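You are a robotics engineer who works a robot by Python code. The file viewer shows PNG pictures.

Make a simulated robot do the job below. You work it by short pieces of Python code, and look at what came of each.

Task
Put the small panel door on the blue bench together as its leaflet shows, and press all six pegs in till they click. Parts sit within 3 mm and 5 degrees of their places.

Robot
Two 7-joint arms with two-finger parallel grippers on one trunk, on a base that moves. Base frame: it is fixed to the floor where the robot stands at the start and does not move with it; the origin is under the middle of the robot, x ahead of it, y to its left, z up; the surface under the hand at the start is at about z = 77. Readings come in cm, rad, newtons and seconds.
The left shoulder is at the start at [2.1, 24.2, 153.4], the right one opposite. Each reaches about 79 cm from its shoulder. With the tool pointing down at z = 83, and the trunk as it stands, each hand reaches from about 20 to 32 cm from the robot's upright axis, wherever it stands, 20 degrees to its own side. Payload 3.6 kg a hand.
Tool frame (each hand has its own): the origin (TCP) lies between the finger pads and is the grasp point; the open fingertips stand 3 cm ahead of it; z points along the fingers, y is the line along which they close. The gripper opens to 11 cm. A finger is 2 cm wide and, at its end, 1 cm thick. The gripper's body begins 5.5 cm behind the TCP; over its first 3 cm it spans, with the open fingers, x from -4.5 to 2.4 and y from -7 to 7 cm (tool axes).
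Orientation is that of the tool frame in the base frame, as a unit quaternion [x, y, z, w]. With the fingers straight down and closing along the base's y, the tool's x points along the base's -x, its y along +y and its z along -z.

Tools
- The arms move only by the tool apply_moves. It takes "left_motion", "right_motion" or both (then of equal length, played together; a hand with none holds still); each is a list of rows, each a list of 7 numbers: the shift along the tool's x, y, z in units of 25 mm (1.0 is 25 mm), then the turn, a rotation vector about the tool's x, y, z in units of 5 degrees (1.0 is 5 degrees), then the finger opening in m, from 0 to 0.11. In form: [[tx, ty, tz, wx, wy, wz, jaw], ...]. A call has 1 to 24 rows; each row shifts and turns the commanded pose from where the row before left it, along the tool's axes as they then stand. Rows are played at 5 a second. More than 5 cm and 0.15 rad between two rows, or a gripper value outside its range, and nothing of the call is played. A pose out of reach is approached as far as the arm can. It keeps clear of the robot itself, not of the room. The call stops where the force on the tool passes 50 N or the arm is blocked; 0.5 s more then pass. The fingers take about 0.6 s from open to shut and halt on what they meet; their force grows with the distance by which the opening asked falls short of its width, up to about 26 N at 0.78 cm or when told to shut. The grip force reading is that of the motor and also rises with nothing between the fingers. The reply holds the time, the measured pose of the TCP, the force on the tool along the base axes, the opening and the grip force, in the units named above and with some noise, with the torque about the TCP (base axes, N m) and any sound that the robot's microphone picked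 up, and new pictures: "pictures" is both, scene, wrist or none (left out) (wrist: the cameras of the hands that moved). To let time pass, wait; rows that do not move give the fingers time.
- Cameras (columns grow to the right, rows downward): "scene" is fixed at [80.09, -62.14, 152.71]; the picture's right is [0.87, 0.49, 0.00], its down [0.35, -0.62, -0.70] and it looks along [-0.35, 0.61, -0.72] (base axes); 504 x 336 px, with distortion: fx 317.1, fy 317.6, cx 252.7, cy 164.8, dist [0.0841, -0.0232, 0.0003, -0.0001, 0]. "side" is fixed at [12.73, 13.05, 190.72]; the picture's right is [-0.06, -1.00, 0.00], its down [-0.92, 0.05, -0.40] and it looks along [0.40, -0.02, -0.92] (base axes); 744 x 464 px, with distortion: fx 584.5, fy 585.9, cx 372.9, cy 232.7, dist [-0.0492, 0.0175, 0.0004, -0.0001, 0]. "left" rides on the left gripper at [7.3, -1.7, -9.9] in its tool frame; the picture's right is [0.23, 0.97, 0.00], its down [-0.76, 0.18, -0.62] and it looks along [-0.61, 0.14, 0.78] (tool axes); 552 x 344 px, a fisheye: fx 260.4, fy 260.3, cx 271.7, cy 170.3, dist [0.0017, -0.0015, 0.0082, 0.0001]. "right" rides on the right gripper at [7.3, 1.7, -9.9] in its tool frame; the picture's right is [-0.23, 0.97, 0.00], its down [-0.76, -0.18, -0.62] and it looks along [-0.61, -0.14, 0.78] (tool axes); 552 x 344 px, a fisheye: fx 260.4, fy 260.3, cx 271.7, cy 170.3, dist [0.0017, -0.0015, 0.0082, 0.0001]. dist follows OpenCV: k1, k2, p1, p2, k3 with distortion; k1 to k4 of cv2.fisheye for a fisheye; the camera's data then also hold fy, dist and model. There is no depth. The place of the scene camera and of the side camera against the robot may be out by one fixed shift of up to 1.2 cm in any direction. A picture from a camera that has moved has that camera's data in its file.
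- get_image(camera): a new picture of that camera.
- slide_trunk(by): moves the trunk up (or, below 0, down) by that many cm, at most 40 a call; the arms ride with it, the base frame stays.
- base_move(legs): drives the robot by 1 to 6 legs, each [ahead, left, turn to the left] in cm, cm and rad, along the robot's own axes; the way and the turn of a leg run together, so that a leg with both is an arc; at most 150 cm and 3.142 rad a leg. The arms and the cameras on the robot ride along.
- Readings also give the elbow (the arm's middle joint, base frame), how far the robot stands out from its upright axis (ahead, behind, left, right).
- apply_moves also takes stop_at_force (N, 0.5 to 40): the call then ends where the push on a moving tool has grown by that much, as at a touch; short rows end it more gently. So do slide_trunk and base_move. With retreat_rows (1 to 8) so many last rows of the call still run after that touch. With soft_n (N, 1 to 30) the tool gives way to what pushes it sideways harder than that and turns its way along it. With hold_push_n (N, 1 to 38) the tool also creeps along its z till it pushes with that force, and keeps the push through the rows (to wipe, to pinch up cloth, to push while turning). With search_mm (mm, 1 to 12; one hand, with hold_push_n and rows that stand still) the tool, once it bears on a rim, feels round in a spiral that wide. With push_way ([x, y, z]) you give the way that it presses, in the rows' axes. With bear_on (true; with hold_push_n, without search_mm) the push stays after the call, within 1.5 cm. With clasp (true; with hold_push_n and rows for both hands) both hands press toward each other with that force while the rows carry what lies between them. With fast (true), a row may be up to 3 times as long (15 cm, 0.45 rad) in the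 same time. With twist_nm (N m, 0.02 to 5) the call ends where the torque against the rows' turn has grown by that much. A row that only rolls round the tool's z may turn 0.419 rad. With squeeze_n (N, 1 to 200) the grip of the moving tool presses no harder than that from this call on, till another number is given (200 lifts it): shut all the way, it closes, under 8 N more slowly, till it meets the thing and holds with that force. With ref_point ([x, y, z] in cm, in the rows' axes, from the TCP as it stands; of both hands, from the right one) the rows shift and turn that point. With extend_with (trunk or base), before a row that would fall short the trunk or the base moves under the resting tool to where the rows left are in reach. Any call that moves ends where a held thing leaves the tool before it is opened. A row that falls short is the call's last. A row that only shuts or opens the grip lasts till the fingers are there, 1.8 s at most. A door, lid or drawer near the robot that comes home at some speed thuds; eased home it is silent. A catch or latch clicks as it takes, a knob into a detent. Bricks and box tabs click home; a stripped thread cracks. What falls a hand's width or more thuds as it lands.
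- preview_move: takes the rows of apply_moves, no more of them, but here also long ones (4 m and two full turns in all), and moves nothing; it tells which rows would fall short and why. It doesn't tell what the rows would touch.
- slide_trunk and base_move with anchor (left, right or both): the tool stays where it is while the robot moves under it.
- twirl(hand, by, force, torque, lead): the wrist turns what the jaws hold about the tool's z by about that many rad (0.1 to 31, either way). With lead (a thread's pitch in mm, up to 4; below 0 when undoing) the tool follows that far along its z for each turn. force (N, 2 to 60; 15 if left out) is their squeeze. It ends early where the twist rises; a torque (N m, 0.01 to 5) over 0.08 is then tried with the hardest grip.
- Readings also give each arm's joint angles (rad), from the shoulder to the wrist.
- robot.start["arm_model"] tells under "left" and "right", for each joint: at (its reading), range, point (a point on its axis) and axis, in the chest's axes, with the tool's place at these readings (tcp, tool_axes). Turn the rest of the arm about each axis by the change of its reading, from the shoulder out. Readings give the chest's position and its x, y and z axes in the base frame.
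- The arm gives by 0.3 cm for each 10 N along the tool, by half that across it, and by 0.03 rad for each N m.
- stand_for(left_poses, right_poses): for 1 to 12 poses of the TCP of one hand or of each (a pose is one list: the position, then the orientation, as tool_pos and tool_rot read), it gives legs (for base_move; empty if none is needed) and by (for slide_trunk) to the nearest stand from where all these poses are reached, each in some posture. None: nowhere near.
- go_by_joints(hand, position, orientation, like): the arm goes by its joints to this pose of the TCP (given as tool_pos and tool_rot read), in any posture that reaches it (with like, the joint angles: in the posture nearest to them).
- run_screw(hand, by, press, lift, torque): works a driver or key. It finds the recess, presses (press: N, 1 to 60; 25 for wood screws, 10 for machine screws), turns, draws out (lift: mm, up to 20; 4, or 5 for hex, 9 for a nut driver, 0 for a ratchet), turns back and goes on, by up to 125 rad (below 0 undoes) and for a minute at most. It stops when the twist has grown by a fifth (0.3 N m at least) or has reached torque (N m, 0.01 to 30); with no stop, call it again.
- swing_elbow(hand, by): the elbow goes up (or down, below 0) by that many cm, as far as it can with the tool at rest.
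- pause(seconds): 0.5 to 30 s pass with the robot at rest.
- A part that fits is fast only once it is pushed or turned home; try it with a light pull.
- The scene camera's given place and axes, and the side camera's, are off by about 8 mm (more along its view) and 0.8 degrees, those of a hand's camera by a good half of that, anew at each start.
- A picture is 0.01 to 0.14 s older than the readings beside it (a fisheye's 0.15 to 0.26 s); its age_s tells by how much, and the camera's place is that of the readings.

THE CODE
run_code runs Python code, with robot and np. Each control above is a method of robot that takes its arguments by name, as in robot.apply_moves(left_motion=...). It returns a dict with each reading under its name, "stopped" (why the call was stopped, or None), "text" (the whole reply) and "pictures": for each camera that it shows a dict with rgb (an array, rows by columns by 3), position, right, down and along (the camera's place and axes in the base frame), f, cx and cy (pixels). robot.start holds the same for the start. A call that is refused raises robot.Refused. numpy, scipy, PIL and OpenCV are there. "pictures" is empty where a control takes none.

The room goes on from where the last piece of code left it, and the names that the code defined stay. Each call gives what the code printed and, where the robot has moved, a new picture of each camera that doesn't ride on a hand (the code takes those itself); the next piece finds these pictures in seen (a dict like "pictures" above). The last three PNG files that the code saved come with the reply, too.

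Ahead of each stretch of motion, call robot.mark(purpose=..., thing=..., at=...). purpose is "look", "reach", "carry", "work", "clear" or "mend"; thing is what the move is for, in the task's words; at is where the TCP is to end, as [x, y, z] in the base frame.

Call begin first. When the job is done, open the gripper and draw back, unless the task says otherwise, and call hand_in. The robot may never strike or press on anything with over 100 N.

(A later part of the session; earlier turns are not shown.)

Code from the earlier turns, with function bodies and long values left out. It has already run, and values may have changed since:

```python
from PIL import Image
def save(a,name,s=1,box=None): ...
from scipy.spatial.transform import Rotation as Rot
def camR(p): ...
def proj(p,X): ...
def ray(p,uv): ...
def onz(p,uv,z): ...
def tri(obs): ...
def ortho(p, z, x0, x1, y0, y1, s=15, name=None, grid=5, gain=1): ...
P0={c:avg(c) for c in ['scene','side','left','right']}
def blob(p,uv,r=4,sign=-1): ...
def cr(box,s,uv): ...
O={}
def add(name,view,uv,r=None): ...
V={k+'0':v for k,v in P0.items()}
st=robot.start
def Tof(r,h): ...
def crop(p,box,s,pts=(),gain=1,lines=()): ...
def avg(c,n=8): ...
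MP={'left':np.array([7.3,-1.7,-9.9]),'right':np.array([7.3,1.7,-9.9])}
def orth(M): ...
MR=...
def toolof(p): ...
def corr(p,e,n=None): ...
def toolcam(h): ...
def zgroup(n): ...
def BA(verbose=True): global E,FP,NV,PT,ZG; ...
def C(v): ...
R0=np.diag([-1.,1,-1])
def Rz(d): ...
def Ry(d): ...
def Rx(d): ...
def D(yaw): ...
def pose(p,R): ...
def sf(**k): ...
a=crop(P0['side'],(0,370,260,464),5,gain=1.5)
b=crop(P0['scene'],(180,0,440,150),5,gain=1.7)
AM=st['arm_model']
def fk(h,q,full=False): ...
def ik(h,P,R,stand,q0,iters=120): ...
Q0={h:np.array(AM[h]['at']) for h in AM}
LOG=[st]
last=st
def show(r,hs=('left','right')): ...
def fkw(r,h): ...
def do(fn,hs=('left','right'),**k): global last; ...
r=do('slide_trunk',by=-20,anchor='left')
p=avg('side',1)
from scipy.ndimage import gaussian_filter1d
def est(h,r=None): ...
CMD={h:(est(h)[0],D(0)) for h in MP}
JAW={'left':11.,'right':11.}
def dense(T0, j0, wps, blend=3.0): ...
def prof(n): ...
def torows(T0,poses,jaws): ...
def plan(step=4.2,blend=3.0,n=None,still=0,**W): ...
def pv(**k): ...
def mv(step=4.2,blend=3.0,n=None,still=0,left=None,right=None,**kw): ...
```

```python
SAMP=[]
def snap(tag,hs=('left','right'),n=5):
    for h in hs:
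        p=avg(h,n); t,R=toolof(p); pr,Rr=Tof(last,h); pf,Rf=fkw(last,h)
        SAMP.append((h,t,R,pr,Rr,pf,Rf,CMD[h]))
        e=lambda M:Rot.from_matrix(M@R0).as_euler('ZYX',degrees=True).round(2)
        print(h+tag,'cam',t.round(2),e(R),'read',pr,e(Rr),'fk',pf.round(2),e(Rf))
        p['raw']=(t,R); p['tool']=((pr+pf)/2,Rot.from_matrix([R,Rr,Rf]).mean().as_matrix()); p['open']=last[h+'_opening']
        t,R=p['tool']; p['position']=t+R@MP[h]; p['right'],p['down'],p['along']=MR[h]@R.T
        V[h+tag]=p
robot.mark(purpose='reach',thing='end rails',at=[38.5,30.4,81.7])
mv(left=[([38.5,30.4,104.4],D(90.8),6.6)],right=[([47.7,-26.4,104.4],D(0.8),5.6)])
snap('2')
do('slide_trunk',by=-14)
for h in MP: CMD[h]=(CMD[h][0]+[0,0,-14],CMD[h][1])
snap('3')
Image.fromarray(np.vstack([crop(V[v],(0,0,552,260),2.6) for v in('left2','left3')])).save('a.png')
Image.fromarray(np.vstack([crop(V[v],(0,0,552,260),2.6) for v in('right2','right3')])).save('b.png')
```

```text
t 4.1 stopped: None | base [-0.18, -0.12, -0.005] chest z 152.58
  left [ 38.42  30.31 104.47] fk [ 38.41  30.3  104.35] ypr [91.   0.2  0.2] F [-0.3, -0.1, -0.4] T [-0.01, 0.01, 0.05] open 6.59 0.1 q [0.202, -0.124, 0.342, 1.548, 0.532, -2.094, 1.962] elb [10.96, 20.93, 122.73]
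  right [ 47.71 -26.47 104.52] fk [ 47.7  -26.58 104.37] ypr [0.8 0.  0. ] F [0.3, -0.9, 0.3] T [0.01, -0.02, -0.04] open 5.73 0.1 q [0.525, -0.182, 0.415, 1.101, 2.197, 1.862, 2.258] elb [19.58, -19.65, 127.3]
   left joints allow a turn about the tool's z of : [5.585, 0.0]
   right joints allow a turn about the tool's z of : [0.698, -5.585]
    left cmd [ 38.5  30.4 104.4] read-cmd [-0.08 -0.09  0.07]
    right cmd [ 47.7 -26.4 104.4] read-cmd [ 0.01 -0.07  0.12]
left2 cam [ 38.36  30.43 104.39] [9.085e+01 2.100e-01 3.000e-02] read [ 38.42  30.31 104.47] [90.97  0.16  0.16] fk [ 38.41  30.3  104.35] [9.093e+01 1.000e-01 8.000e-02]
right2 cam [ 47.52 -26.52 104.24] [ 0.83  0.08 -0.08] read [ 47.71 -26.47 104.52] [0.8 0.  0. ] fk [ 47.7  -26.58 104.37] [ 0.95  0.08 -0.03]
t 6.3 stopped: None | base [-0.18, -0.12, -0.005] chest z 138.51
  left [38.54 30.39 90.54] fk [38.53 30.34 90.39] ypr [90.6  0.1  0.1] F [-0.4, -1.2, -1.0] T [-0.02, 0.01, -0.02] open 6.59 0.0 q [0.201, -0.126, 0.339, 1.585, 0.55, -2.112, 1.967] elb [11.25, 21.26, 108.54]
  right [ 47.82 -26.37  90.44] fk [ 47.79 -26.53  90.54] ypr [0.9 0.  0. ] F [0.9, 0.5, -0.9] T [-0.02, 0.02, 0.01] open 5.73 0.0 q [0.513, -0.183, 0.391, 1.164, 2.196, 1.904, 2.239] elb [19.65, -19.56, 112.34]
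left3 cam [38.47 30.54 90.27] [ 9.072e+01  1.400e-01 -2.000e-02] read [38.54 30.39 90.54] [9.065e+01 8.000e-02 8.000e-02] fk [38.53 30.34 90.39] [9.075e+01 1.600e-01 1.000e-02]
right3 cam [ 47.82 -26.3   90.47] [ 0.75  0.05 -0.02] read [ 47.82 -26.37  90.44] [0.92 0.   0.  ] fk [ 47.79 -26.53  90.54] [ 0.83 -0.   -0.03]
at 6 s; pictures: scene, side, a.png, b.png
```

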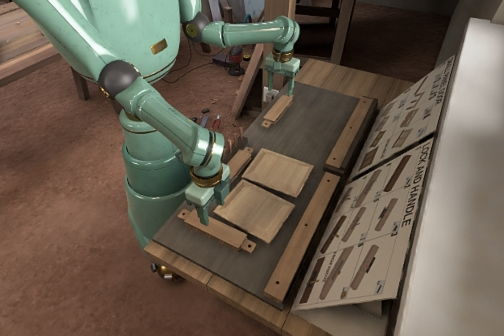

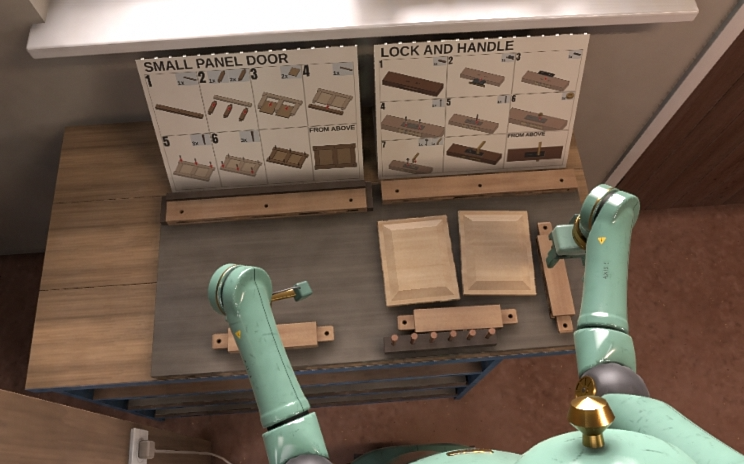

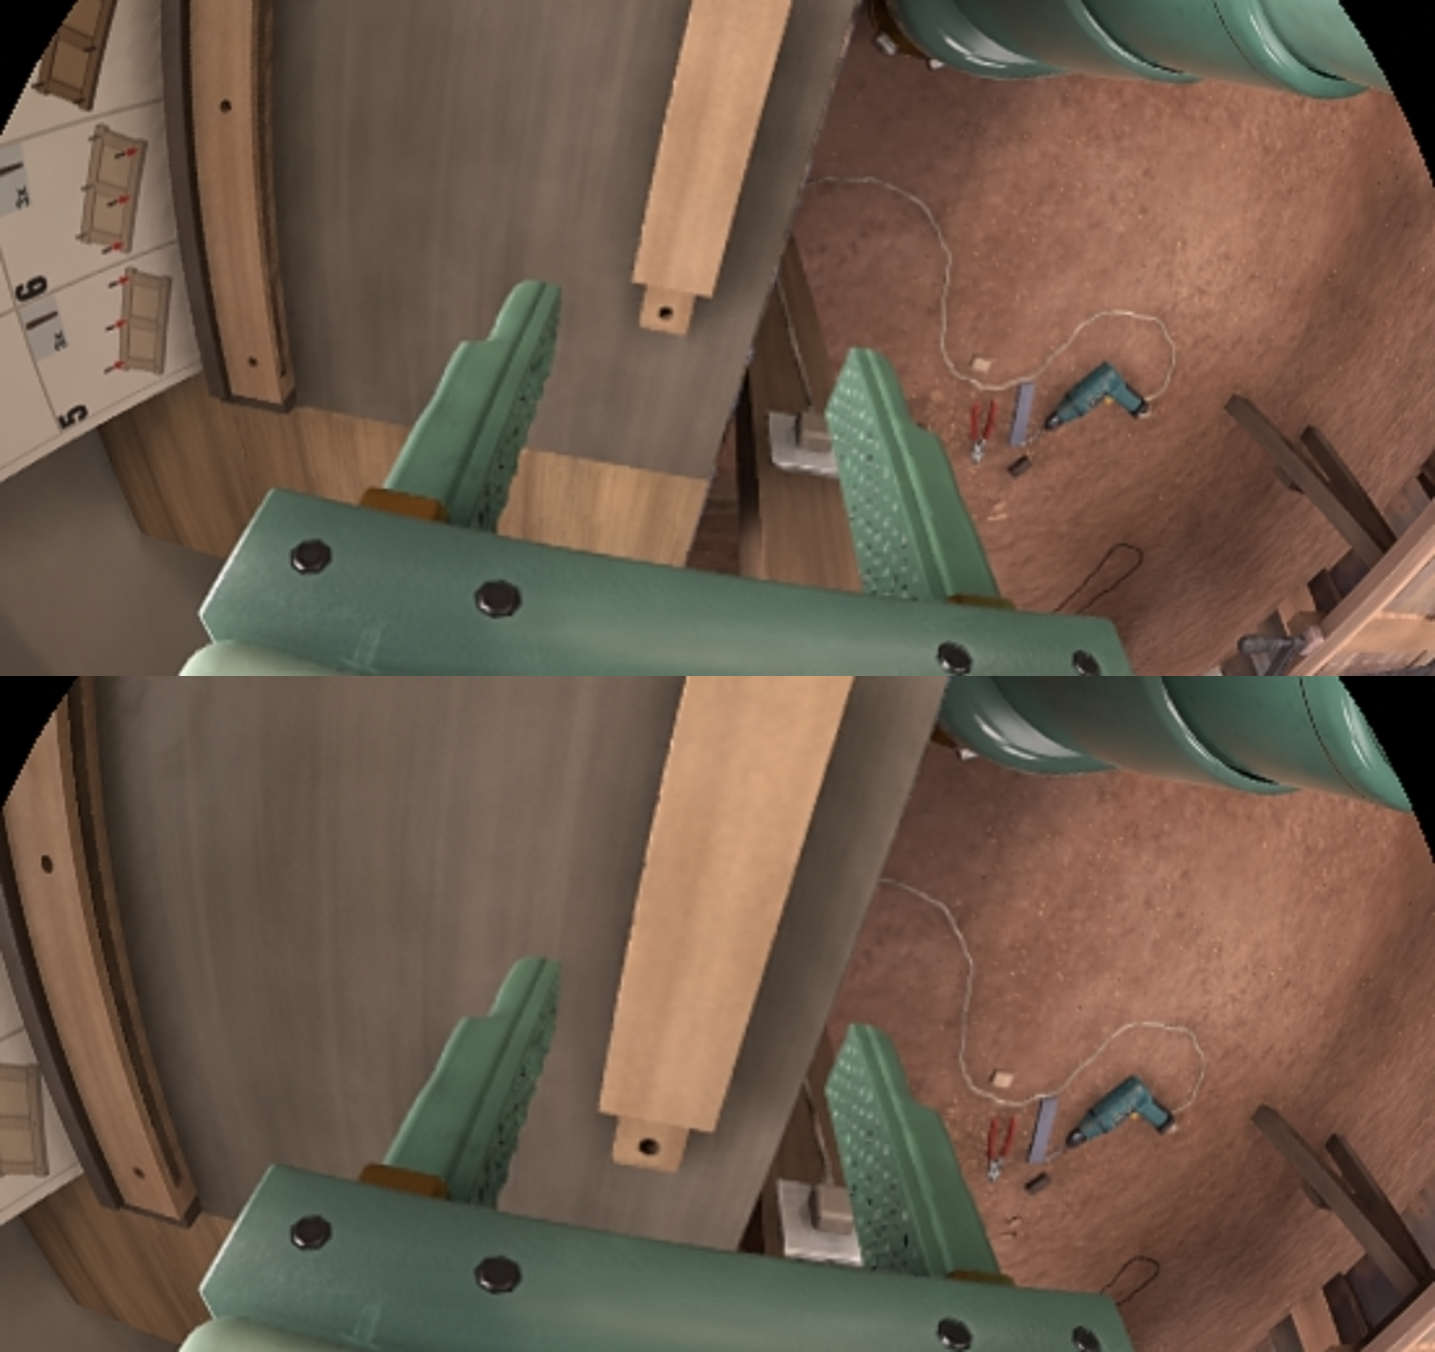

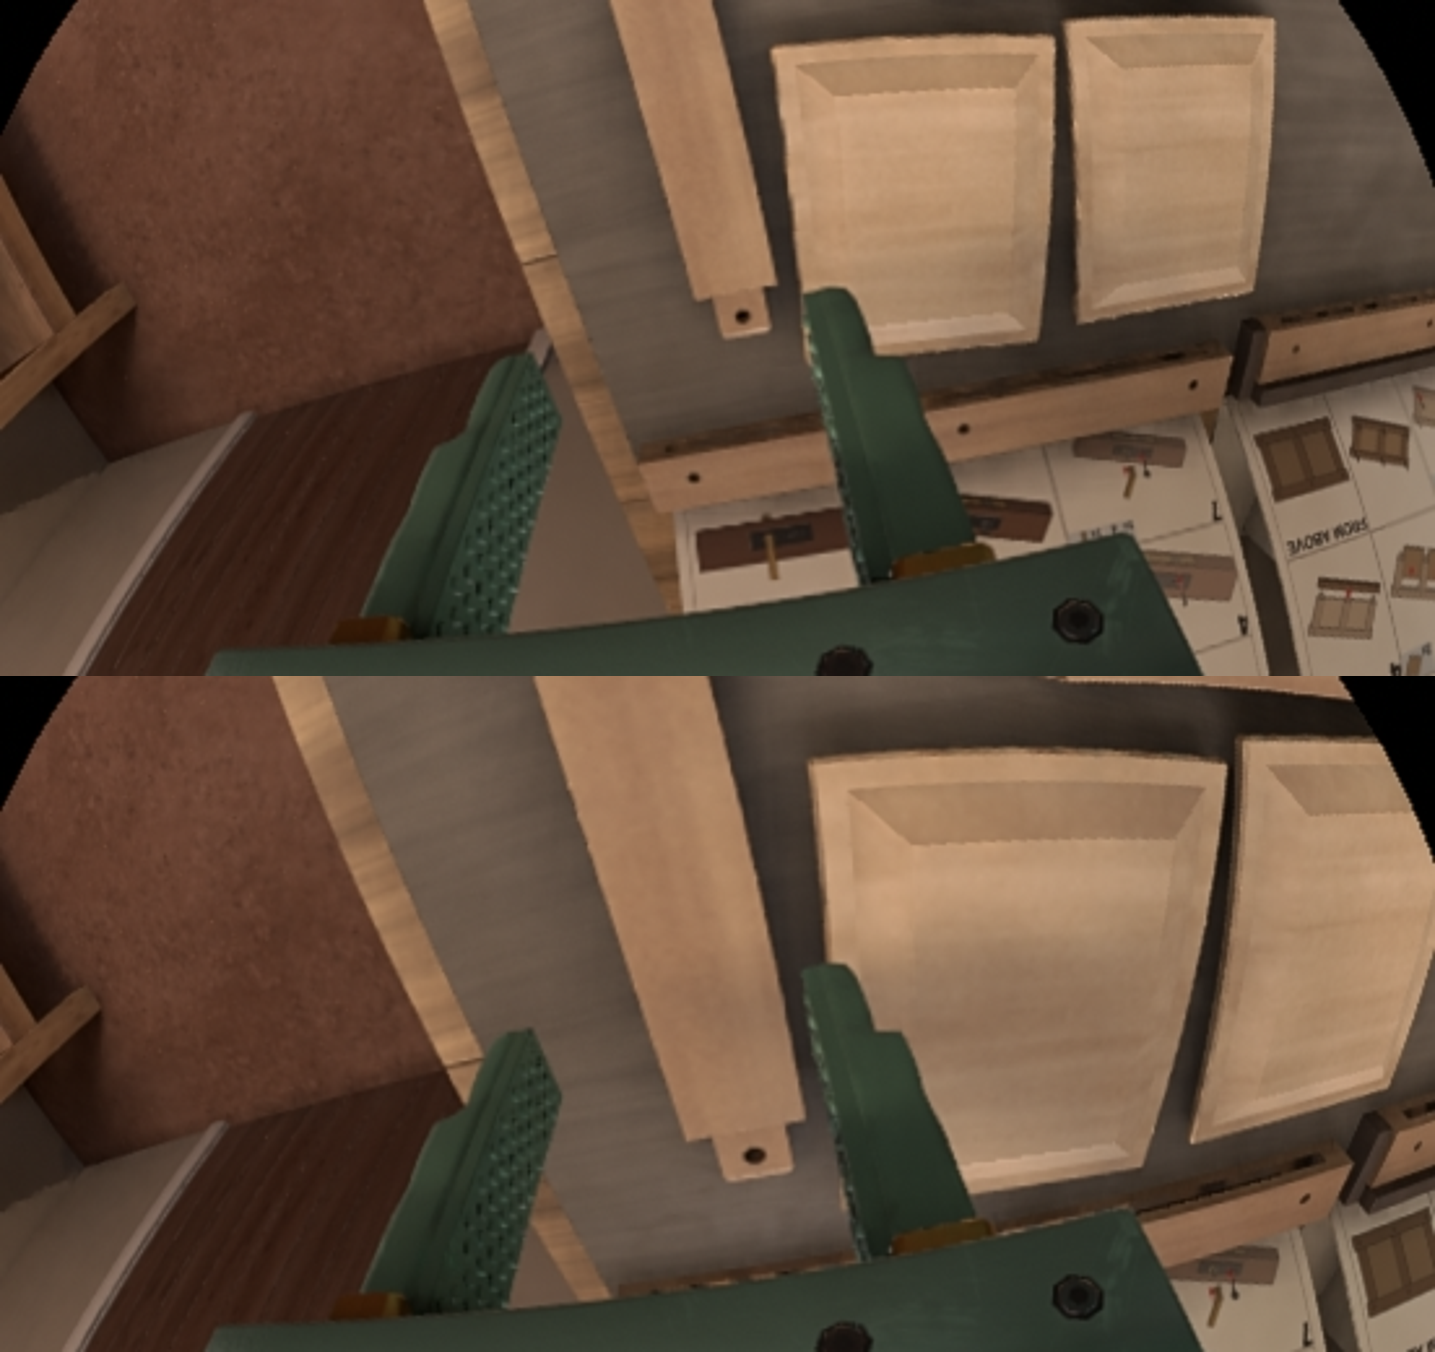

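```python
from scipy.ndimage import map_coordinates
def sample(p,X):
    uv=proj(p,X); g=p['rgb'].astype(float)@[0.5,0.35,0.15]
    return map_coordinates(g,[uv[...,1],uv[...,0]],order=3,mode='nearest')
def circ(p,c,r0=0.42,sign=1,span=0.25):
    # circle of outline in the level plane through c; returns centre, radius, rms
    c=np.array(c,float); a=np.linspace(0,2*np.pi,48,endpoint=False); u=np.stack([np.cos(a),np.sin(a),0*a],1)
    for it in range(5):
        rr=np.linspace(max(r0-span,0.02),r0+span,51); G=sample(p,c+u[:,None]*rr[None,:,None])
        dG=np.clip(sign*np.gradient(G,axis=1),0,None)**3; re=(dG*rr).sum(1)/np.maximum(dG.sum(1),1e-9)
        A=np.c_[u[:,:2],np.ones(48)]; s=np.linalg.lstsq(A,re,rcond=None)[0]; c[:2]+=s[:2]
    return c,s[2],np.std(A@s-re)
def hole(p,X,uv=None):
    if uv is None: uv=proj(p,X)
    rpx=0.42*p['f']/np.linalg.norm(X-p['position']); uv=blob(p,uv,rpx*1.6+1.5)
    if rpx<2.5: return uv,0,0
    c,r,e=circ(p,onz(p,uv,X[2])); return proj(p,c),r,e
def addh(n,v,uv=None):
    u,r,e=hole(C(v),PT[n],uv); print(n,v,(u-proj(C(v),PT[n])).round(1),round(r,2),round(e,3)); add(n,v,u)
for h in MP:
    p=V[h+'0']; pr,Rr=Tof(st,h); pf,Rf=fkw(st,h); t,R=toolof(p); t=(pr+pf)/2; R=Rot.from_matrix([R,Rr,Rf]).mean().as_matrix()
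    p['position']=t+R@MP[h]; p['right'],p['down'],p['along']=MR[h]@R.T
f=lambda u,v:cr((0,0),2.6,(u,v%676))
for n,v,uv in [('S1M','left2',(225,106)),('S1L','left2',(252,362)),('AL','left2',(665,313)),('S1M','left3',(47,864)),('S1L','left3',(139,1172)),('AL','left3',(648,1147)),
  ('CF','right2',(742,316)),('S2R','right2',(693,477)),('S2M','right2',(963,428)),('S2L','right2',(1193,384)),('S1R','right2',(1296,349)),('CF','right3',(754,1156)),('S2L','right3',(1305,1198)),('S1R','right3',(1418,1146))]: addh(n,v,f(*uv))
for n,v,uv in [('P2NR','right2',(773,49)),('P2NL','right2',(1054,38)),('P2FL','right2',(1039,340)),('P1NR','right2',(1066,21)),('P1NL','right2',(1274,19)),('P1FL','right2',(1254,290)),('P1FR','right2',(1080,323)),
  ('P2NR','right3',(808,762)),('P2NL','right3',(1226,766)),('P2FL','right3',(1143,1165)),('P1NR','right3',(1242,741)),('P1FR','right3',(1196,1142)),('P1FL','right3',(1389,1087))]: add(n,v,f(*uv))
V['side3']=avg('side'); V['scene3']=avg('scene'); add('AR','side0',blob(V['side3'],proj(C('side0'),PT['AR']),4))
O['BL'].pop('scene0')
BA()
for uv in [(805,185),(870,180),(935,225),(945,320),(985,387),(980,363),(1120,313),(1175,350),(1230,400)]: print(onz(C('left2'),f(*uv),0).round(0))
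print(onz(C('side0'),(211,452),0),onz(C('side0'),(230,463),0),onz(C('side0'),(210,441),0))
ims=[]
for v,boxes in [('left3',[(160,90,240,170),(290,115,370,195)]),('right3',[(160,120,240,200),(285,95,365,175)])]:
    h=V[v]['cam']; tc=corr(toolcam(h),E[h]); o=V[v]['open']
    pts=[proj(tc,[x*FP[0],y*(o/2-FP[1]),FP[2]]) for x in(-1,1) for y in (-1,1)]
    ims.append(np.hstack([crop(V[v],b,8,pts,1.4) for b in boxes]))
Image.fromarray(np.vstack(ims)).save('a.png')
```

```text
S1M left2 [0.9 1.3] 0 0
S1L left2 [1.5 1.4] 0 0
AL left2 [1.5 0.6] 0.38 0.028
S1M left3 [-0.5  0.7] 0.41 0.012
S1L left3 [0.  0.9] 0.37 0.012
AL left3 [0.8 0.9] 0.42 0.012
CF right2 [-0.3  1.5] 0.4 0.016
S2R right2 [-0.1  1.7] 0 0
S2M right2 [0.2 1.2] 0 0
S2L right2 [0.4 0.8] 0 0
S1R right2 [0.3 1.2] 0 0
CF right3 [0.7 1.8] 0.42 0.01
S2L right3 [0.9 0.9] 0 0
S1R right3 [0.7 1.2] 0 0
cost 39.63882430045045 172
scene [-0.49 -0.01  0.17] [-0.04  0.05  0.17] +- [0.32 0.3  0.27] [0.15 0.17 0.15]
side [ 0.19  0.04 -0.79] [-0.72  0.31  0.13] +- [0.37 0.43 0.24] [0.21 0.18 0.1 ]
left [ 0.19 -0.04 -0.65] [-0.   -0.13 -0.2 ] +- [0.04 0.11 0.18] [0.14 0.13 0.11]
right [ 0.84 -0.34  0.34] [ 0.04 -0.52  0.01] +- [0.04 0.11 0.17] [0.17 0.13 0.1 ]
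z [80.77 80.1  79.96 86.12] [0.23 0.22 0.22 0.27] finger [ 0.94 -0.03  2.99] [0.02 0.06 0.16]
left0 [0.   0.01 0.03] [ 0.0001 -0.0001  0.0017]
right0 [0.06 0.03 0.02] [-0.0005 -0.0015  0.0011]
left2 [ 0.05 -0.04  0.04] [-0.0002 -0.0007 -0.0028]
right2 [-0.03  0.01 -0.09] [ 0.0001  0.0013 -0.0001]
left3 [-0.05  0.01  0.  ] [0.0003 0.0002 0.0007]
right3 [-0.03 -0.03 -0.01] [-0.0014  0.0004 -0.0004]
S1L [65.84 49.37 80.77] [0.13 0.17 0.23] maxres 0.2
S1M [66.17 31.67 80.77] [0.12 0.11 0.23] maxres 0.2
S1R [66.44 13.88 80.77] [0.12 0.09 0.23] maxres 0.2
S2L [68.04  4.01 80.77] [0.13 0.08 0.23] maxres 0.9
S2M [ 68.29 -13.75  80.77] [0.14 0.07 0.23] maxres 0.2
S2R [ 68.51 -31.5   80.77] [0.16 0.09 0.23] maxres 0.3
AL [38.26 40.61 80.1 ] [0.07 0.12 0.22] maxres 0.2
BL [39.85  4.71 80.09] [0.08 0.06 0.22] maxres 0.1
BR [ 39.83 -16.11  80.1 ] [0.1  0.08 0.22] maxres 0.0
CF [ 58.07 -26.24  80.09] [0.13 0.07 0.22] maxres 0.2
CN [ 37.29 -26.56  80.1 ] [0.11 0.1  0.22] maxres 0.1
P1FL [61.54  8.6  79.97] [0.12 0.1  0.22] maxres 0.7
P1FR [62.13 -5.7  79.97] [0.13 0.09 0.22] maxres 1.2
P1NR [44.05 -6.69 79.96] [0.09 0.07 0.22] maxres 0.5
P2FL [62.95 -8.54 79.96] [0.14 0.09 0.22] maxres 1.0
P2FR [ 62.04 -23.07  79.96] [0.15 0.1  0.22] maxres 0.2
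P2NL [44.89 -7.47 79.96] [0.09 0.07 0.22] maxres 0.9
P2NR [ 43.94 -21.96  79.96] [0.1  0.07 0.22] maxres 0.8
G1 [35.64  7.2  86.12] [0.1  0.09 0.27] maxres 0.4
G2 [35.69  3.61 86.12] [0.1  0.1  0.27] maxres 0.2
G3 [3.567e+01 2.000e-02 8.612e+01] [0.1  0.11 0.27] maxres 0.3
G4 [35.72 -3.56 86.12] [0.1  0.12 0.27] maxres 0.0
G5 [35.7  -7.14 86.12] [0.11 0.13 0.27] maxres 0.1
G6 [ 35.74 -10.72  86.12] [0.11 0.14 0.27] maxres 0.2
AR [38.58 19.82 80.1 ] [0.07 0.08 0.22] maxres 0.1
P1NL [43.44  7.92 79.96] [0.09 0.09 0.22] maxres 0.3
[16. 51.  0.]
[ 5. 47.  0.]
[-10.  51.   0.]
[-20.  69.  -0.]
[-36.  81.   0.]
[-32.  76.   0.]
[-58.  55.   0.]
[-79.  58.   0.]
[-108.   65.    0.]
[22.1882768 61.6664432  0.       ] [18.6735622  55.69289801  0.        ] [25.450988   62.10259988  0.        ]
at 6 s; pictures: a.png
```

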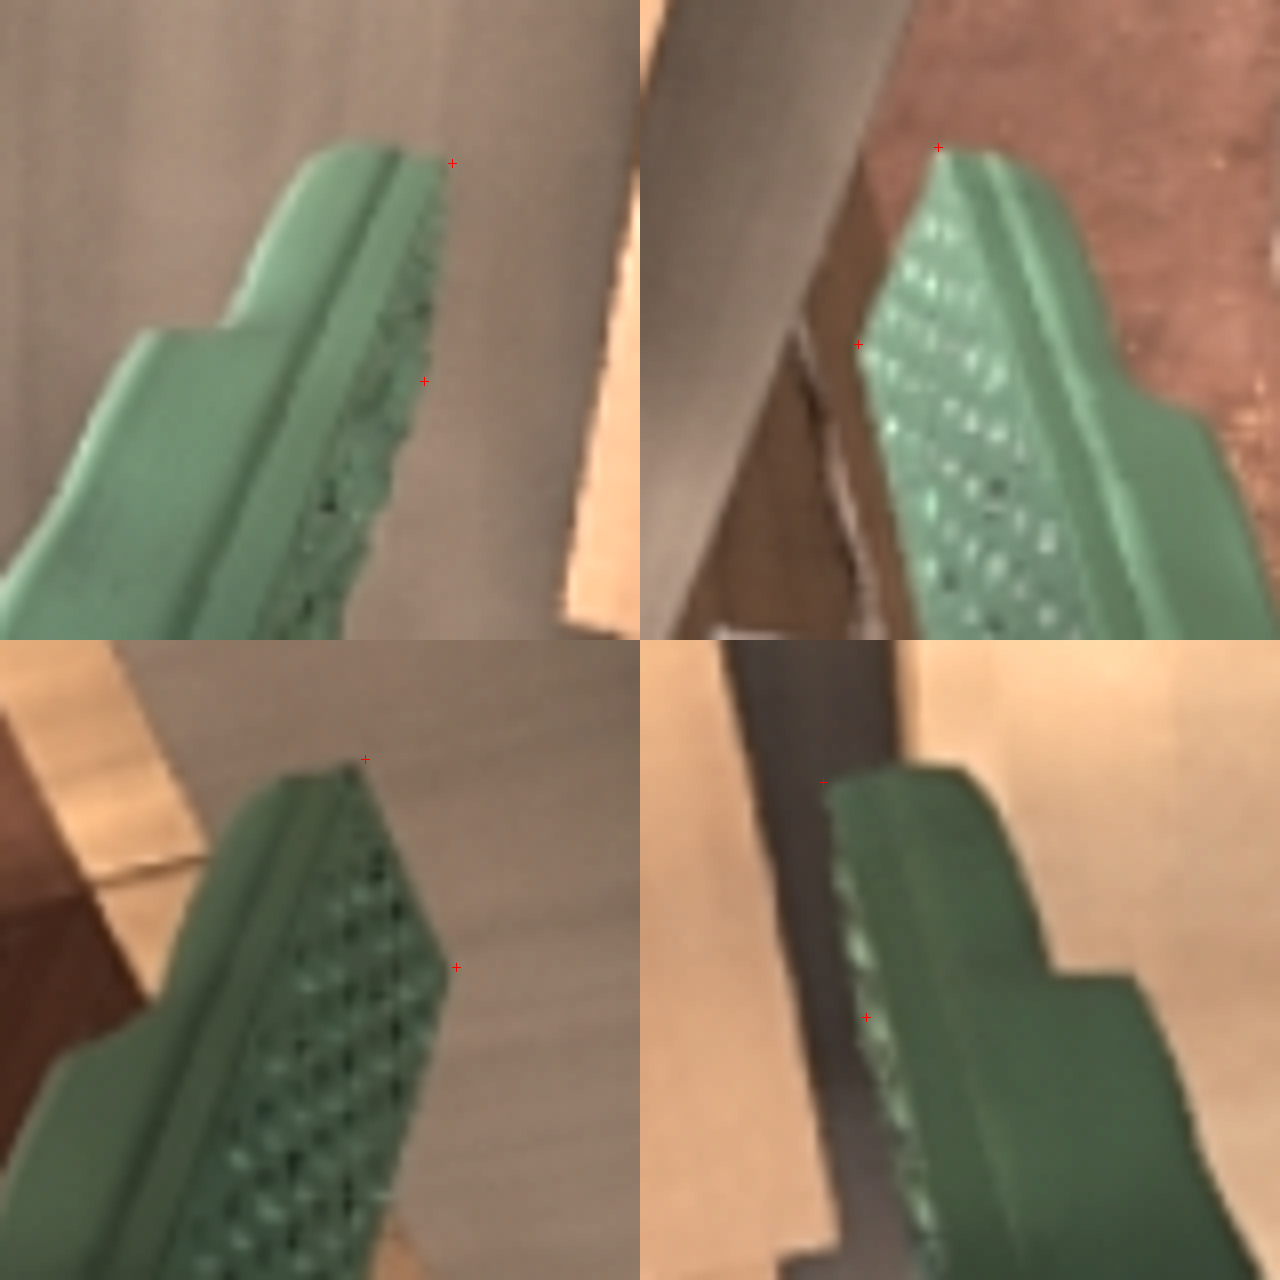

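```python
def sync(hs=('left','right'),R=None):
    for h in hs:
        p,Rr=Tof(last,h); pf,Rf=fkw(last,h); t,Rc=toolof(avg(h,1))
        CMD[h]=((p+pf+t)/3,Rot.from_matrix([Rr,Rf,Rc]).mean().as_matrix() if R is None else CMD[h][1])
def grip(n=2,**j):
    kw={k:j.pop(k) for k in list(j) if k not in MP}
    r=do('apply_moves',hs=tuple(j),**{h+'_motion':[[0,0,0,0,0,0,v/100]]*n for h,v in j.items()},**kw)
    JAW.update(j); return r
robot.mark(purpose='reach',thing='end rails',at=[38.5,30.4,82.1])
r=do('slide_trunk',by=-8.3,stop_at_force=8)
sync(R='keep'); print(CMD)
if not r['stopped']:
    grip(3,left=3.4,right=3.4)
snap('4')
Image.fromarray(np.vstack([crop(V[v],(0,0,552,260),2.6) for v in('left4','right4')])).save('a.png')
```

```text
t 12.1 stopped: None | base [-0.18, -0.12, -0.005] chest z 130.36
  left [38.54 30.42 82.05] fk [38.46 30.45 81.99] ypr [90.6  0.2  0.2] F [0.3, 0.5, 0.3] T [0.0, 0.05, -0.02] open 6.59 0.1 q [0.183, -0.089, 0.293, 1.628, 0.613, -2.128, 2.018] elb [10.82, 22.18, 99.87]
  right [ 47.7  -26.47  82.09] fk [ 47.69 -26.32  82.11] ypr [0.9 0.  0. ] F [0.2, 0.1, -0.1] T [0.01, 0.0, 0.01] open 5.73 0.1 q [0.501, -0.194, 0.38, 1.23, 2.19, 1.932, 2.217] elb [19.72, -19.27, 103.66]
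{'left': (array([38.46836813, 30.45010413, 82.00480908]), array([[ 0.01396218, -0.99990252,  0.        ],
       [-0.99990252, -0.01396218,  0.        ],
       [-0.        ,  0.        , -1.        ]])), 'right': (array([ 47.70111535, -26.36391824,  82.03963432]), array([[-0.99990252, -0.01396218,  0.        ],
       [-0.01396218,  0.99990252,  0.        ],
       [-0.        ,  0.        , -1.        ]]))}
t 13.1 stopped: None | base [-0.18, -0.12, -0.005] chest z 130.36
  left [38.54 30.38 82.05] fk [38.41 30.43 82.03] ypr [90.6 -0.   0.2] F [0.1, -0.1, 0.5] T [0.01, 0.02, 0.01] open 4.45 26.5 q [0.183, -0.091, 0.295, 1.63, 0.613, -2.131, 2.018] elb [10.82, 22.18, 99.87]
  right [ 47.68 -26.52  82.14] fk [ 47.6  -26.35  82.14] ypr [ 0.8  0.  -0.1] F [1.3, -0.5, 0.2] T [-0.06, -0.02, 0.05] open 4.44 25.9 q [0.499, -0.194, 0.38, 1.234, 2.189, 1.936, 2.215] elb [19.72, -19.27, 103.66]
   left_mean force : [-0.45, -0.11, 0.47]
   right_mean force : [-0.09, 0.04, 0.56]
   left joints allow a turn about the tool's z of : [5.585, 0.0]
   right joints allow a turn about the tool's z of : [0.349, -5.585]
left4 cam [38.38 30.53 81.94] [9.073e+01 7.000e-02 8.000e-02] read [38.54 30.38 82.05] [90.65 -0.    0.16] fk [38.41 30.43 82.03] [9.081e+01 7.000e-02 9.000e-02]
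right4 cam [ 47.68 -26.35  81.97] [ 0.79  0.19 -0.17] read [ 47.68 -26.52  82.14] [ 0.8   0.   -0.11] fk [ 47.6  -26.35  82.14] [0.83 0.15 0.07]
at 13 s; pictures: scene, side, a.png
```

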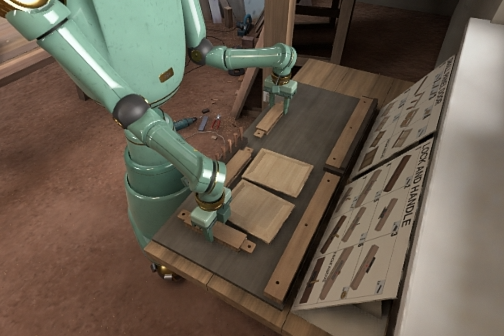

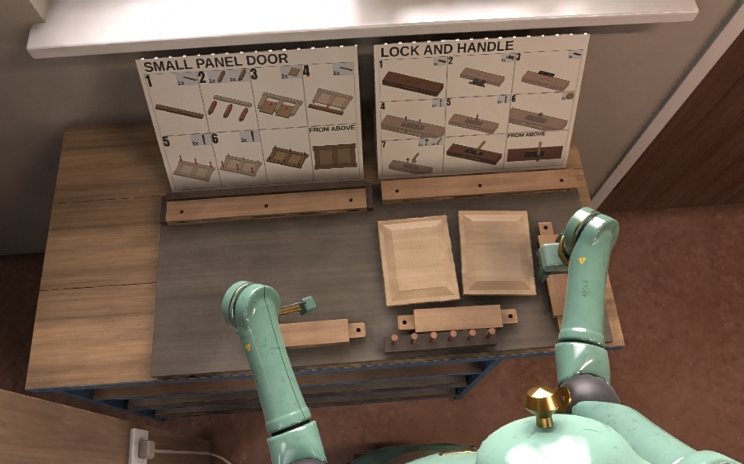

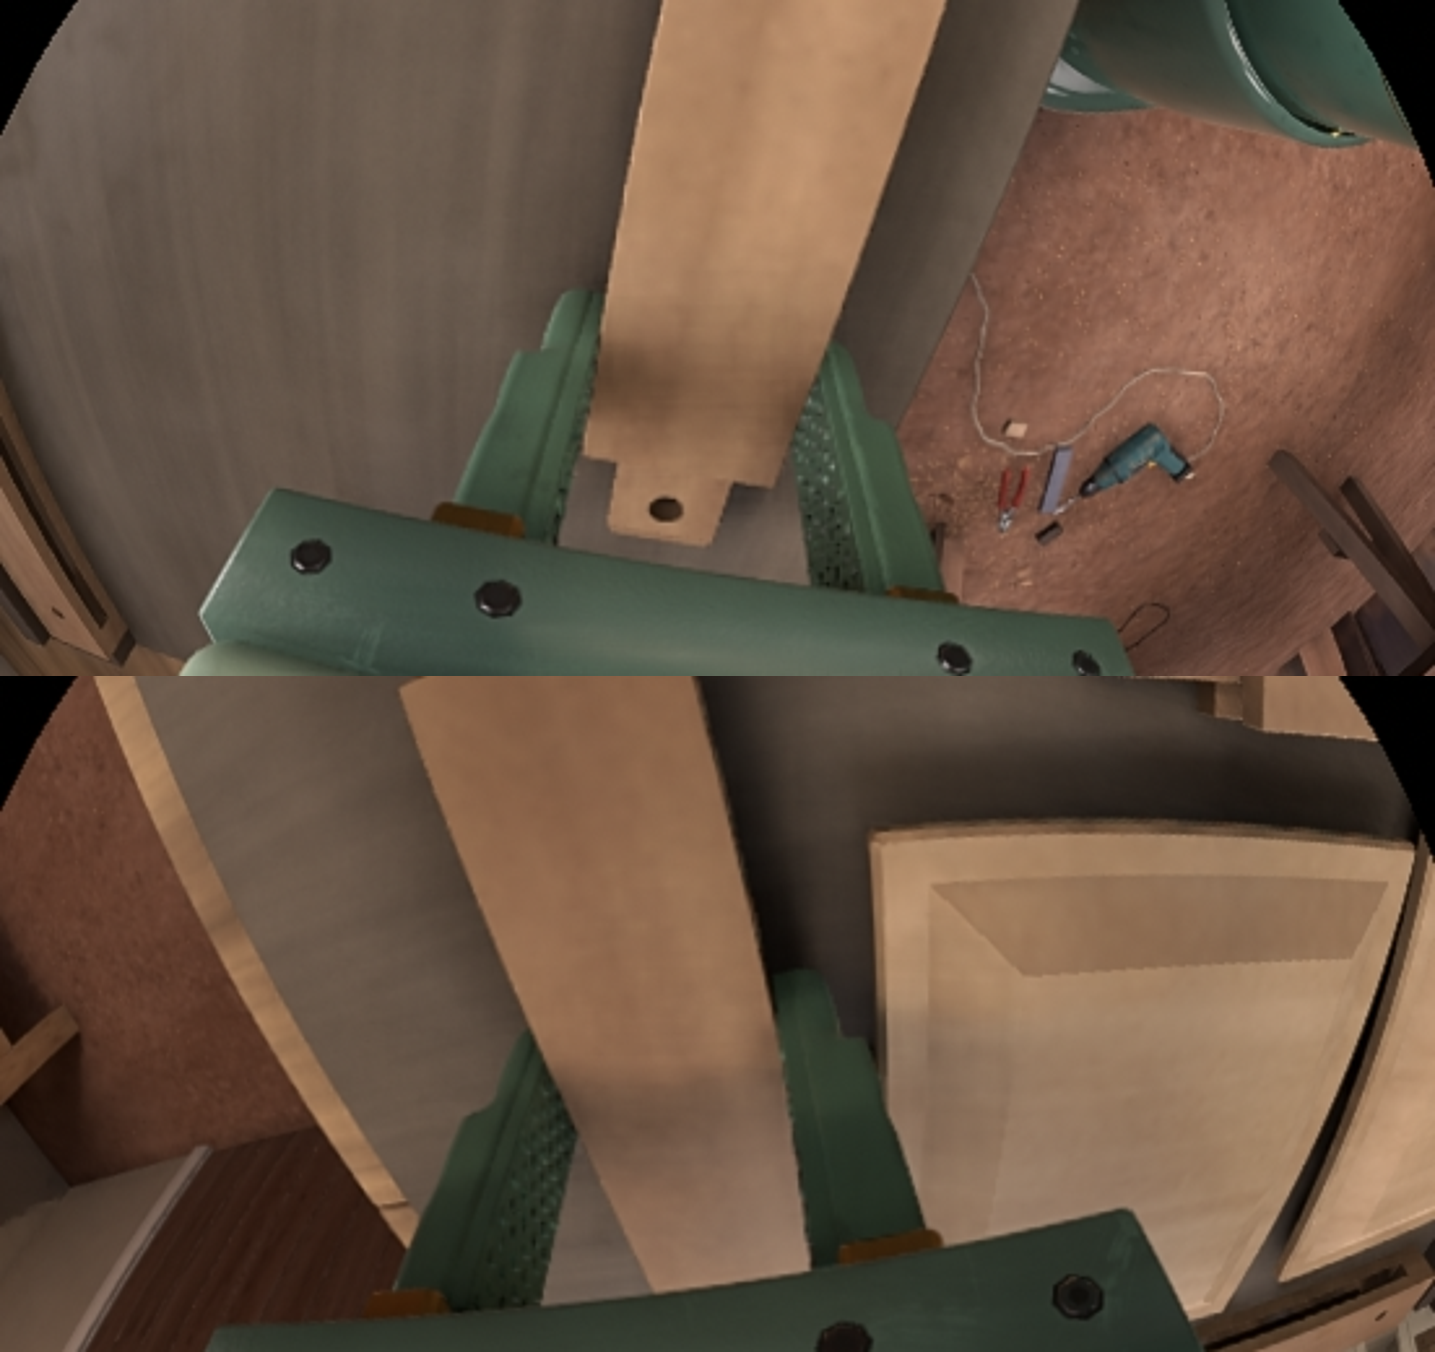

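```python
V['side4']=avg('side'); V['scene4']=avg('scene')
for n in ['S1L','S1M','S1R','S2L','S2M','S2R','BL','BR','CF']:
    print(n,(blob(V['side4'],O[n]['side0'],4)-O[n]['side0']).round(2))
print('AR',onz(C('side4'),blob(V['side4'],(358,330),4),ZG[1]))
X=onz(C('left4'),f(665,509),ZG[1]); print('AL',circ(C('left4'),X))
def TC(v):
    h=V[v]['cam']; q=corr(toolcam(h),E[h]); q['rgb']=V[v]['rgb']; return q
def edge(p,a,b,nrm,span=0.4,sign=0,n=25):
    # line a-b; finds offset of the edge along nrm; returns offsets at a and b, rms
    a,b,nrm=map(lambda x:np.array(x,float),(a,b,nrm)); s=np.linspace(0,1,n); rr=np.linspace(-span,span,81)
    G=sample(p,(a+s[:,None]*(b-a))[:,None]+rr[None,:,None]*nrm); dG=np.gradient(G,axis=1)
    dG=np.abs(dG) if sign==0 else np.clip(sign*dG,0,None)
    w=np.clip(dG-0.5*dG.max(1,keepdims=True),0,None); re=(w*rr).sum(1)/np.maximum(w.sum(1),1e-9)
    k=np.ones(n,bool)
    for it in range(3):
        c=np.polyfit(s[k],re[k],1); e=re-np.polyval(c,s); k=np.abs(e)<max(2.5*np.median(np.abs(e))*1.5,0.005)
    return np.round([c[1],c[0]+c[1],e[k].std()],3)
for v in('left4','right4'):
    for z in (1.0,1.3,1.6):
        print(v,z,[edge(TC(v),(7,s*2.25,z),(1.8,s*2.25,z),(0,1,0),sign=-s) for s in(-1,1)])
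a=crop(V['side3'],(190,250,420,380),6); b=crop(V['side4'],(190,250,420,380),6)
Image.fromarray(np.vstack([a,b])).save('a.png')
a=crop(V['scene3'],(210,70,330,170),6,gain=1.3); b=crop(V['scene4'],(210,70,330,170),6,gain=1.3)
Image.fromarray(np.hstack([a,b])).save('b.png')
print(LOG[-2]['text']);print(LOG[-1]['text'])
```

```text
S1L [-0.01  0.01]
S1M [-0.01 -0.01]
S1R [0.06 0.02]
S2L [0.01 0.02]
S2M [0.01 0.01]
S2R [-0.   -0.01]
BL [ 0.05 -0.01]
BR [-0.    0.01]
CF [0.58 0.02]
AR [38.89542505 13.71879125 80.09542108]
AL (array([38.37762968, 34.53773901, 80.09542108]), np.float64(0.4345771329968296), np.float64(0.00849352038218577))
left4 1.0 [array([-0.043,  0.012,  0.006]), array([-0.17 , -0.126,  0.006])]
left4 1.3 [array([-0.059, -0.012,  0.009]), array([-0.072, -0.027,  0.008])]
left4 1.6 [array([-0.075, -0.027,  0.01 ]), array([0.024, 0.072, 0.008])]
right4 1.0 [array([0.129, 0.145, 0.005]), array([-0.027, -0.041,  0.009])]
right4 1.3 [array([-0.005,  0.01 ,  0.006]), array([-0.04 , -0.045,  0.013])]
right4 1.6 [array([-0.136, -0.124,  0.007]), array([-0.056, -0.055,  0.008])]
time: 12.1
left_tool_pos: [38.54, 30.42, 82.05]
left_tool_rot: [0.711, -0.703, 0.0, 0.002]
left_contact_force: [0.3, 0.5, 0.3]
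left_ft_torque: [0.0, 0.05, -0.02]
left_opening: 6.59
left_grasp_force: 0.1
left_joint angles: [0.183, -0.089, 0.293, 1.628, 0.613, -2.128, 2.018]
left_elbow: [10.82, 22.18, 99.87]
right_tool_pos: [47.7, -26.47, 82.09]
right_tool_rot: [-0.008, 1.0, 0.0, 0.0]
right_contact_force: [0.2, 0.1, -0.1]
right_ft_torque: [0.01, 0.0, 0.01]
right_opening: 5.73
right_grasp_force: 0.1
right_joint angles: [0.501, -0.194, 0.38, 1.23, 2.19, 1.932, 2.217]
right_elbow: [19.72, -19.27, 103.66]
trunk travel left (down, up): [-41.6, 34.7]
robot x, y, heading: [-0.18, -0.12, -0.005]
stands out: [53.7, 27.0, 36.1, 32.2]
chest position: [2.31, 0.03, 130.36]
chest axes: [[0.998, 0.0, -0.0635], [0.0, 1.0, 0.0], [0.0635, 0.0, 0.998]]
time: 13.1
left_tool_pos: [38.54, 30.38, 82.05]
left_tool_rot: [0.711, -0.703, -0.001, 0.001]
left_contact_force: [0.1, -0.1, 0.5]
left_mean force: [-0.45, -0.11, 0.47]
left_ft_torque: [0.01, 0.02, 0.01]
left_opening: 4.45
left_grasp_force: 26.5
left_joint angles: [0.183, -0.091, 0.295, 1.63, 0.613, -2.131, 2.018]
left_elbow: [10.82, 22.18, 99.87]
right_tool_pos: [47.68, -26.52, 82.14]
right_tool_rot: [-0.007, 1.0, -0.001, 0.0]
right_contact_force: [1.3, -0.5, 0.2]
right_mean force: [-0.09, 0.04, 0.56]
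right_ft_torque: [-0.06, -0.02, 0.05]
right_opening: 4.44
right_grasp_force: 25.9
right_joint angles: [0.499, -0.194, 0.38, 1.234, 2.189, 1.936, 2.215]
right_elbow: [19.72, -19.27, 103.66]
left joints allow a turn about the tool's z of: [5.585, 0.0]
right joints allow a turn about the tool's z of: [0.349, -5.585]
trunk travel left (down, up): [-41.6, 34.7]
robot x, y, heading: [-0.18, -0.12, -0.005]
stands out: [53.7, 27.0, 36.1, 32.2]
chest position: [2.29, 0.02, 130.36]
chest axes: [[0.998, 0.0, -0.0634], [0.0, 1.0, 0.0], [0.0634, 0.0, 0.998]]
at 13 s; pictures: a.png, b.png
```

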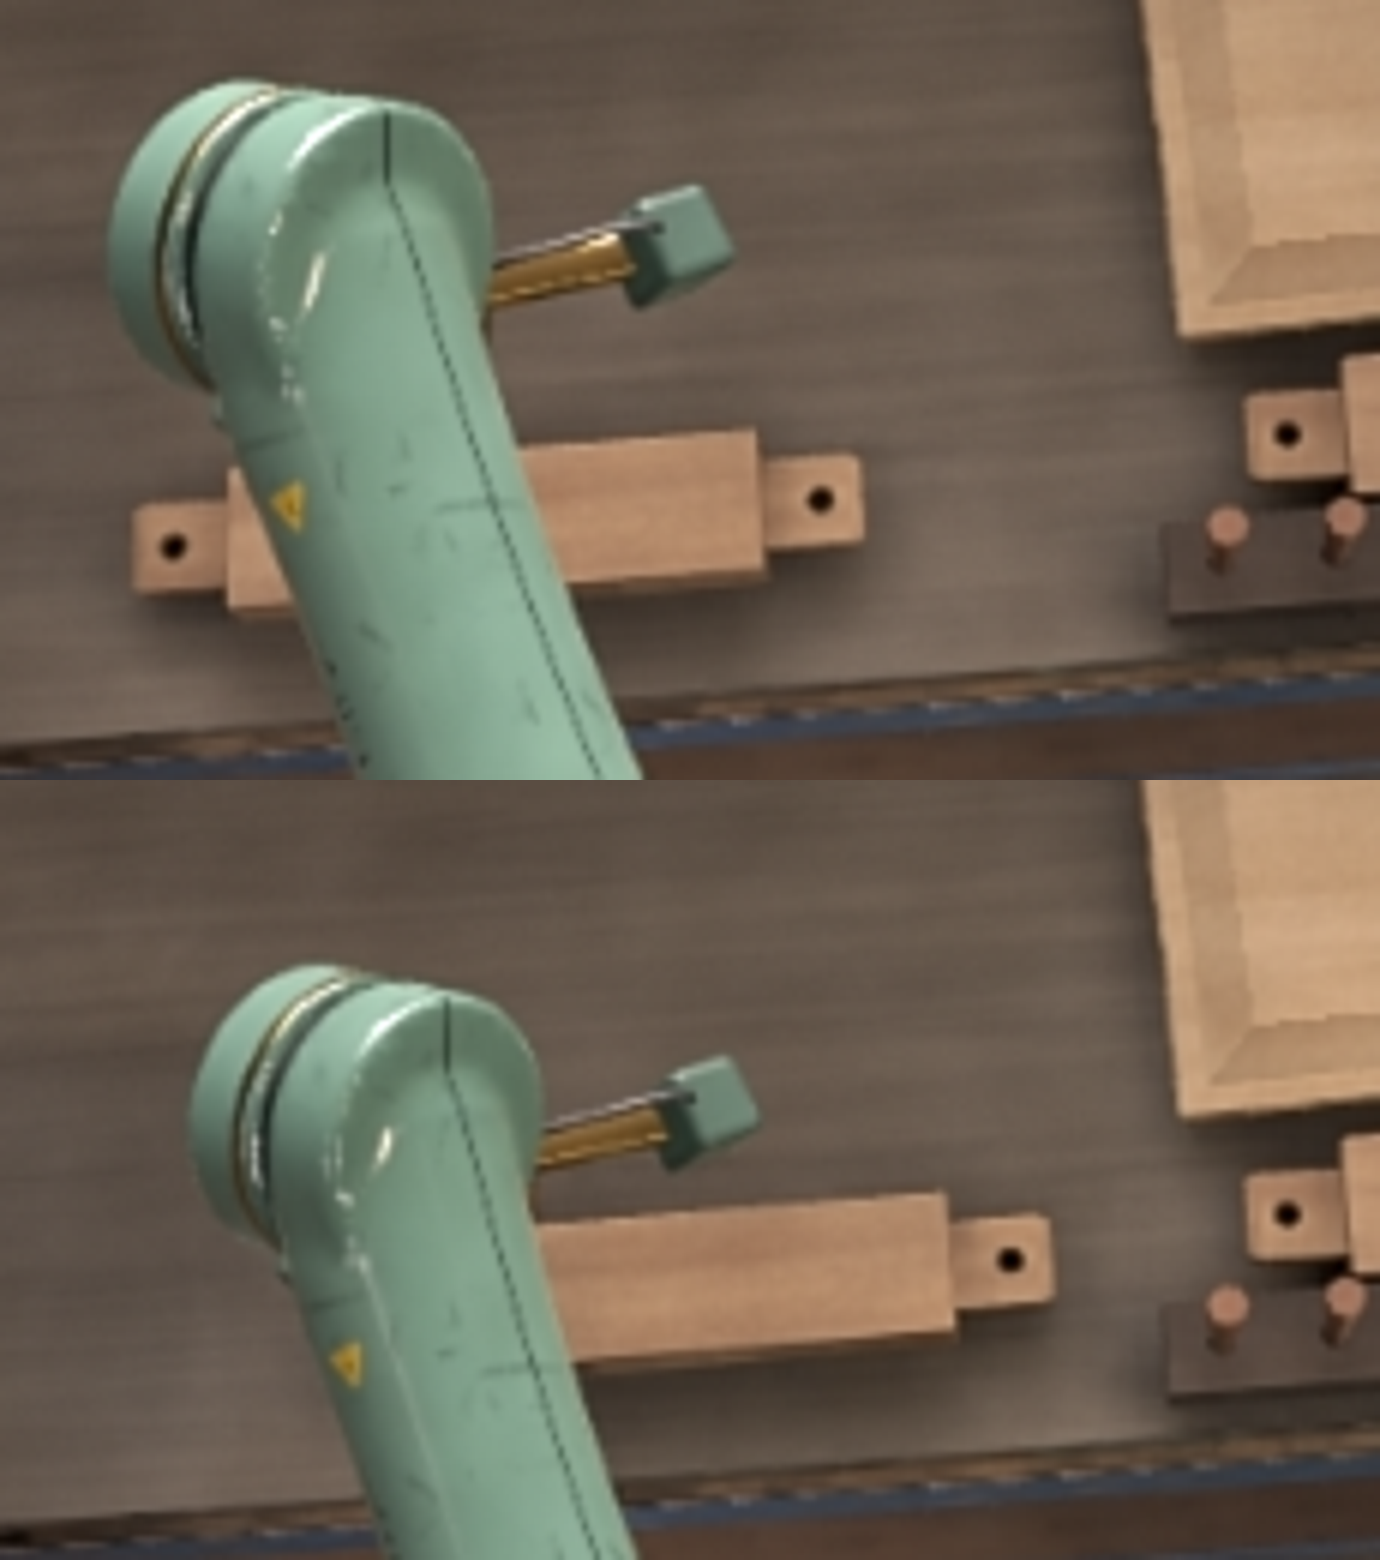

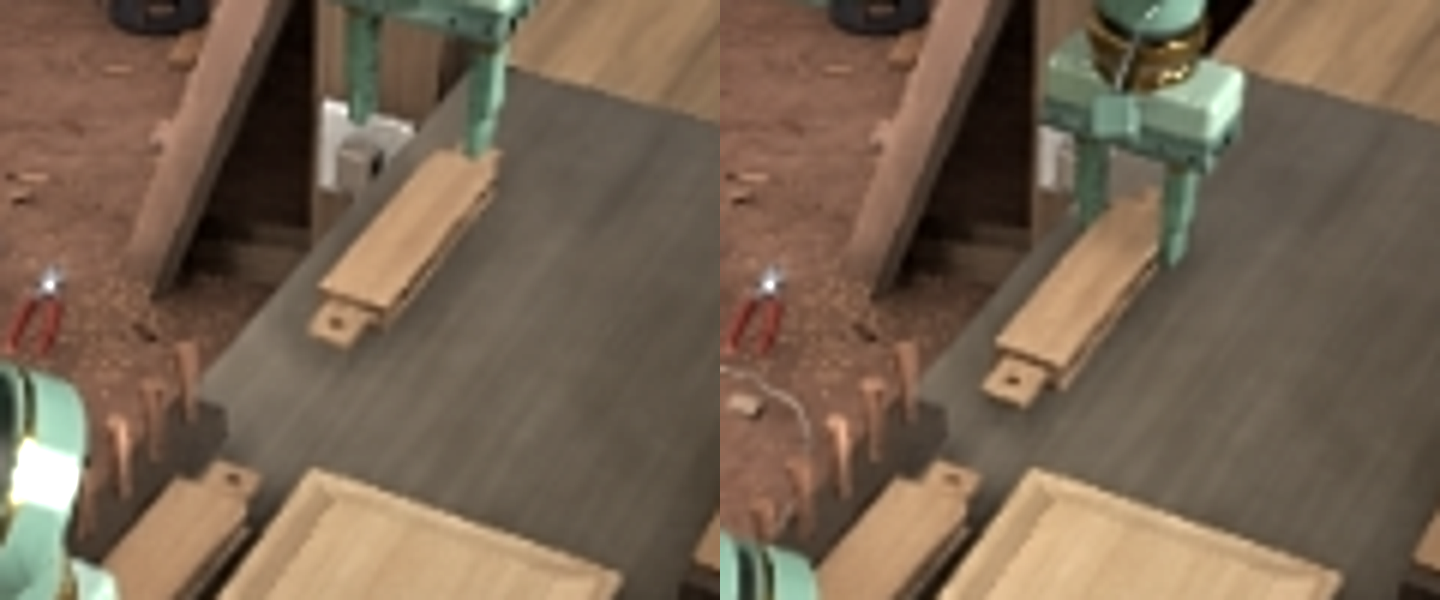

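```python
for r in LOG: print(r['chest position'],r['chest axes'][0],r['trunk travel left (down, up)'])
d=PT['S1L']-PT['S1R']; TH=np.degrees(np.arctan2(-d[0],d[1])); print('stile yaw',TH)
WL=[([38.5,30.45,86],),([55,31.2,92],D(TH))]; WR=[([47.7,-26.36,86],),([50.5,-22,89],),([49.5,-4.4,92],D(TH))]
pv(left=WL,right=WR)
print(sf(left_poses=[pose([61.7,49.3,82],D(1))],right_poses=[pose([56.1,13.7,82],D(1))]))
```

```text
[0.15, 0.08, 153.36] [1.0, 0.0, -0.0035] [-64.7, 11.6]
[0.18, -0.03, 152.54] [1.0, 0.0, -0.004] [-63.9, 12.4]
[0.2, -0.05, 152.58] [1.0, 0.0, -0.0039] [-63.9, 12.4]
[1.09, -0.01, 138.51] [0.9996, 0.0, -0.0282] [-49.9, 26.4]
[2.31, 0.03, 130.36] [0.998, 0.0, -0.0635] [-41.6, 34.7]
[2.29, 0.02, 130.36] [0.998, 0.0, -0.0634] [-41.6, 34.7]
stile yaw 0.9649954340137805
rows 15
every row is in reach
legs: [[0.0, 15.0, 0.0]]
by: -30.0
at 13 s; pictures: scene, side
```

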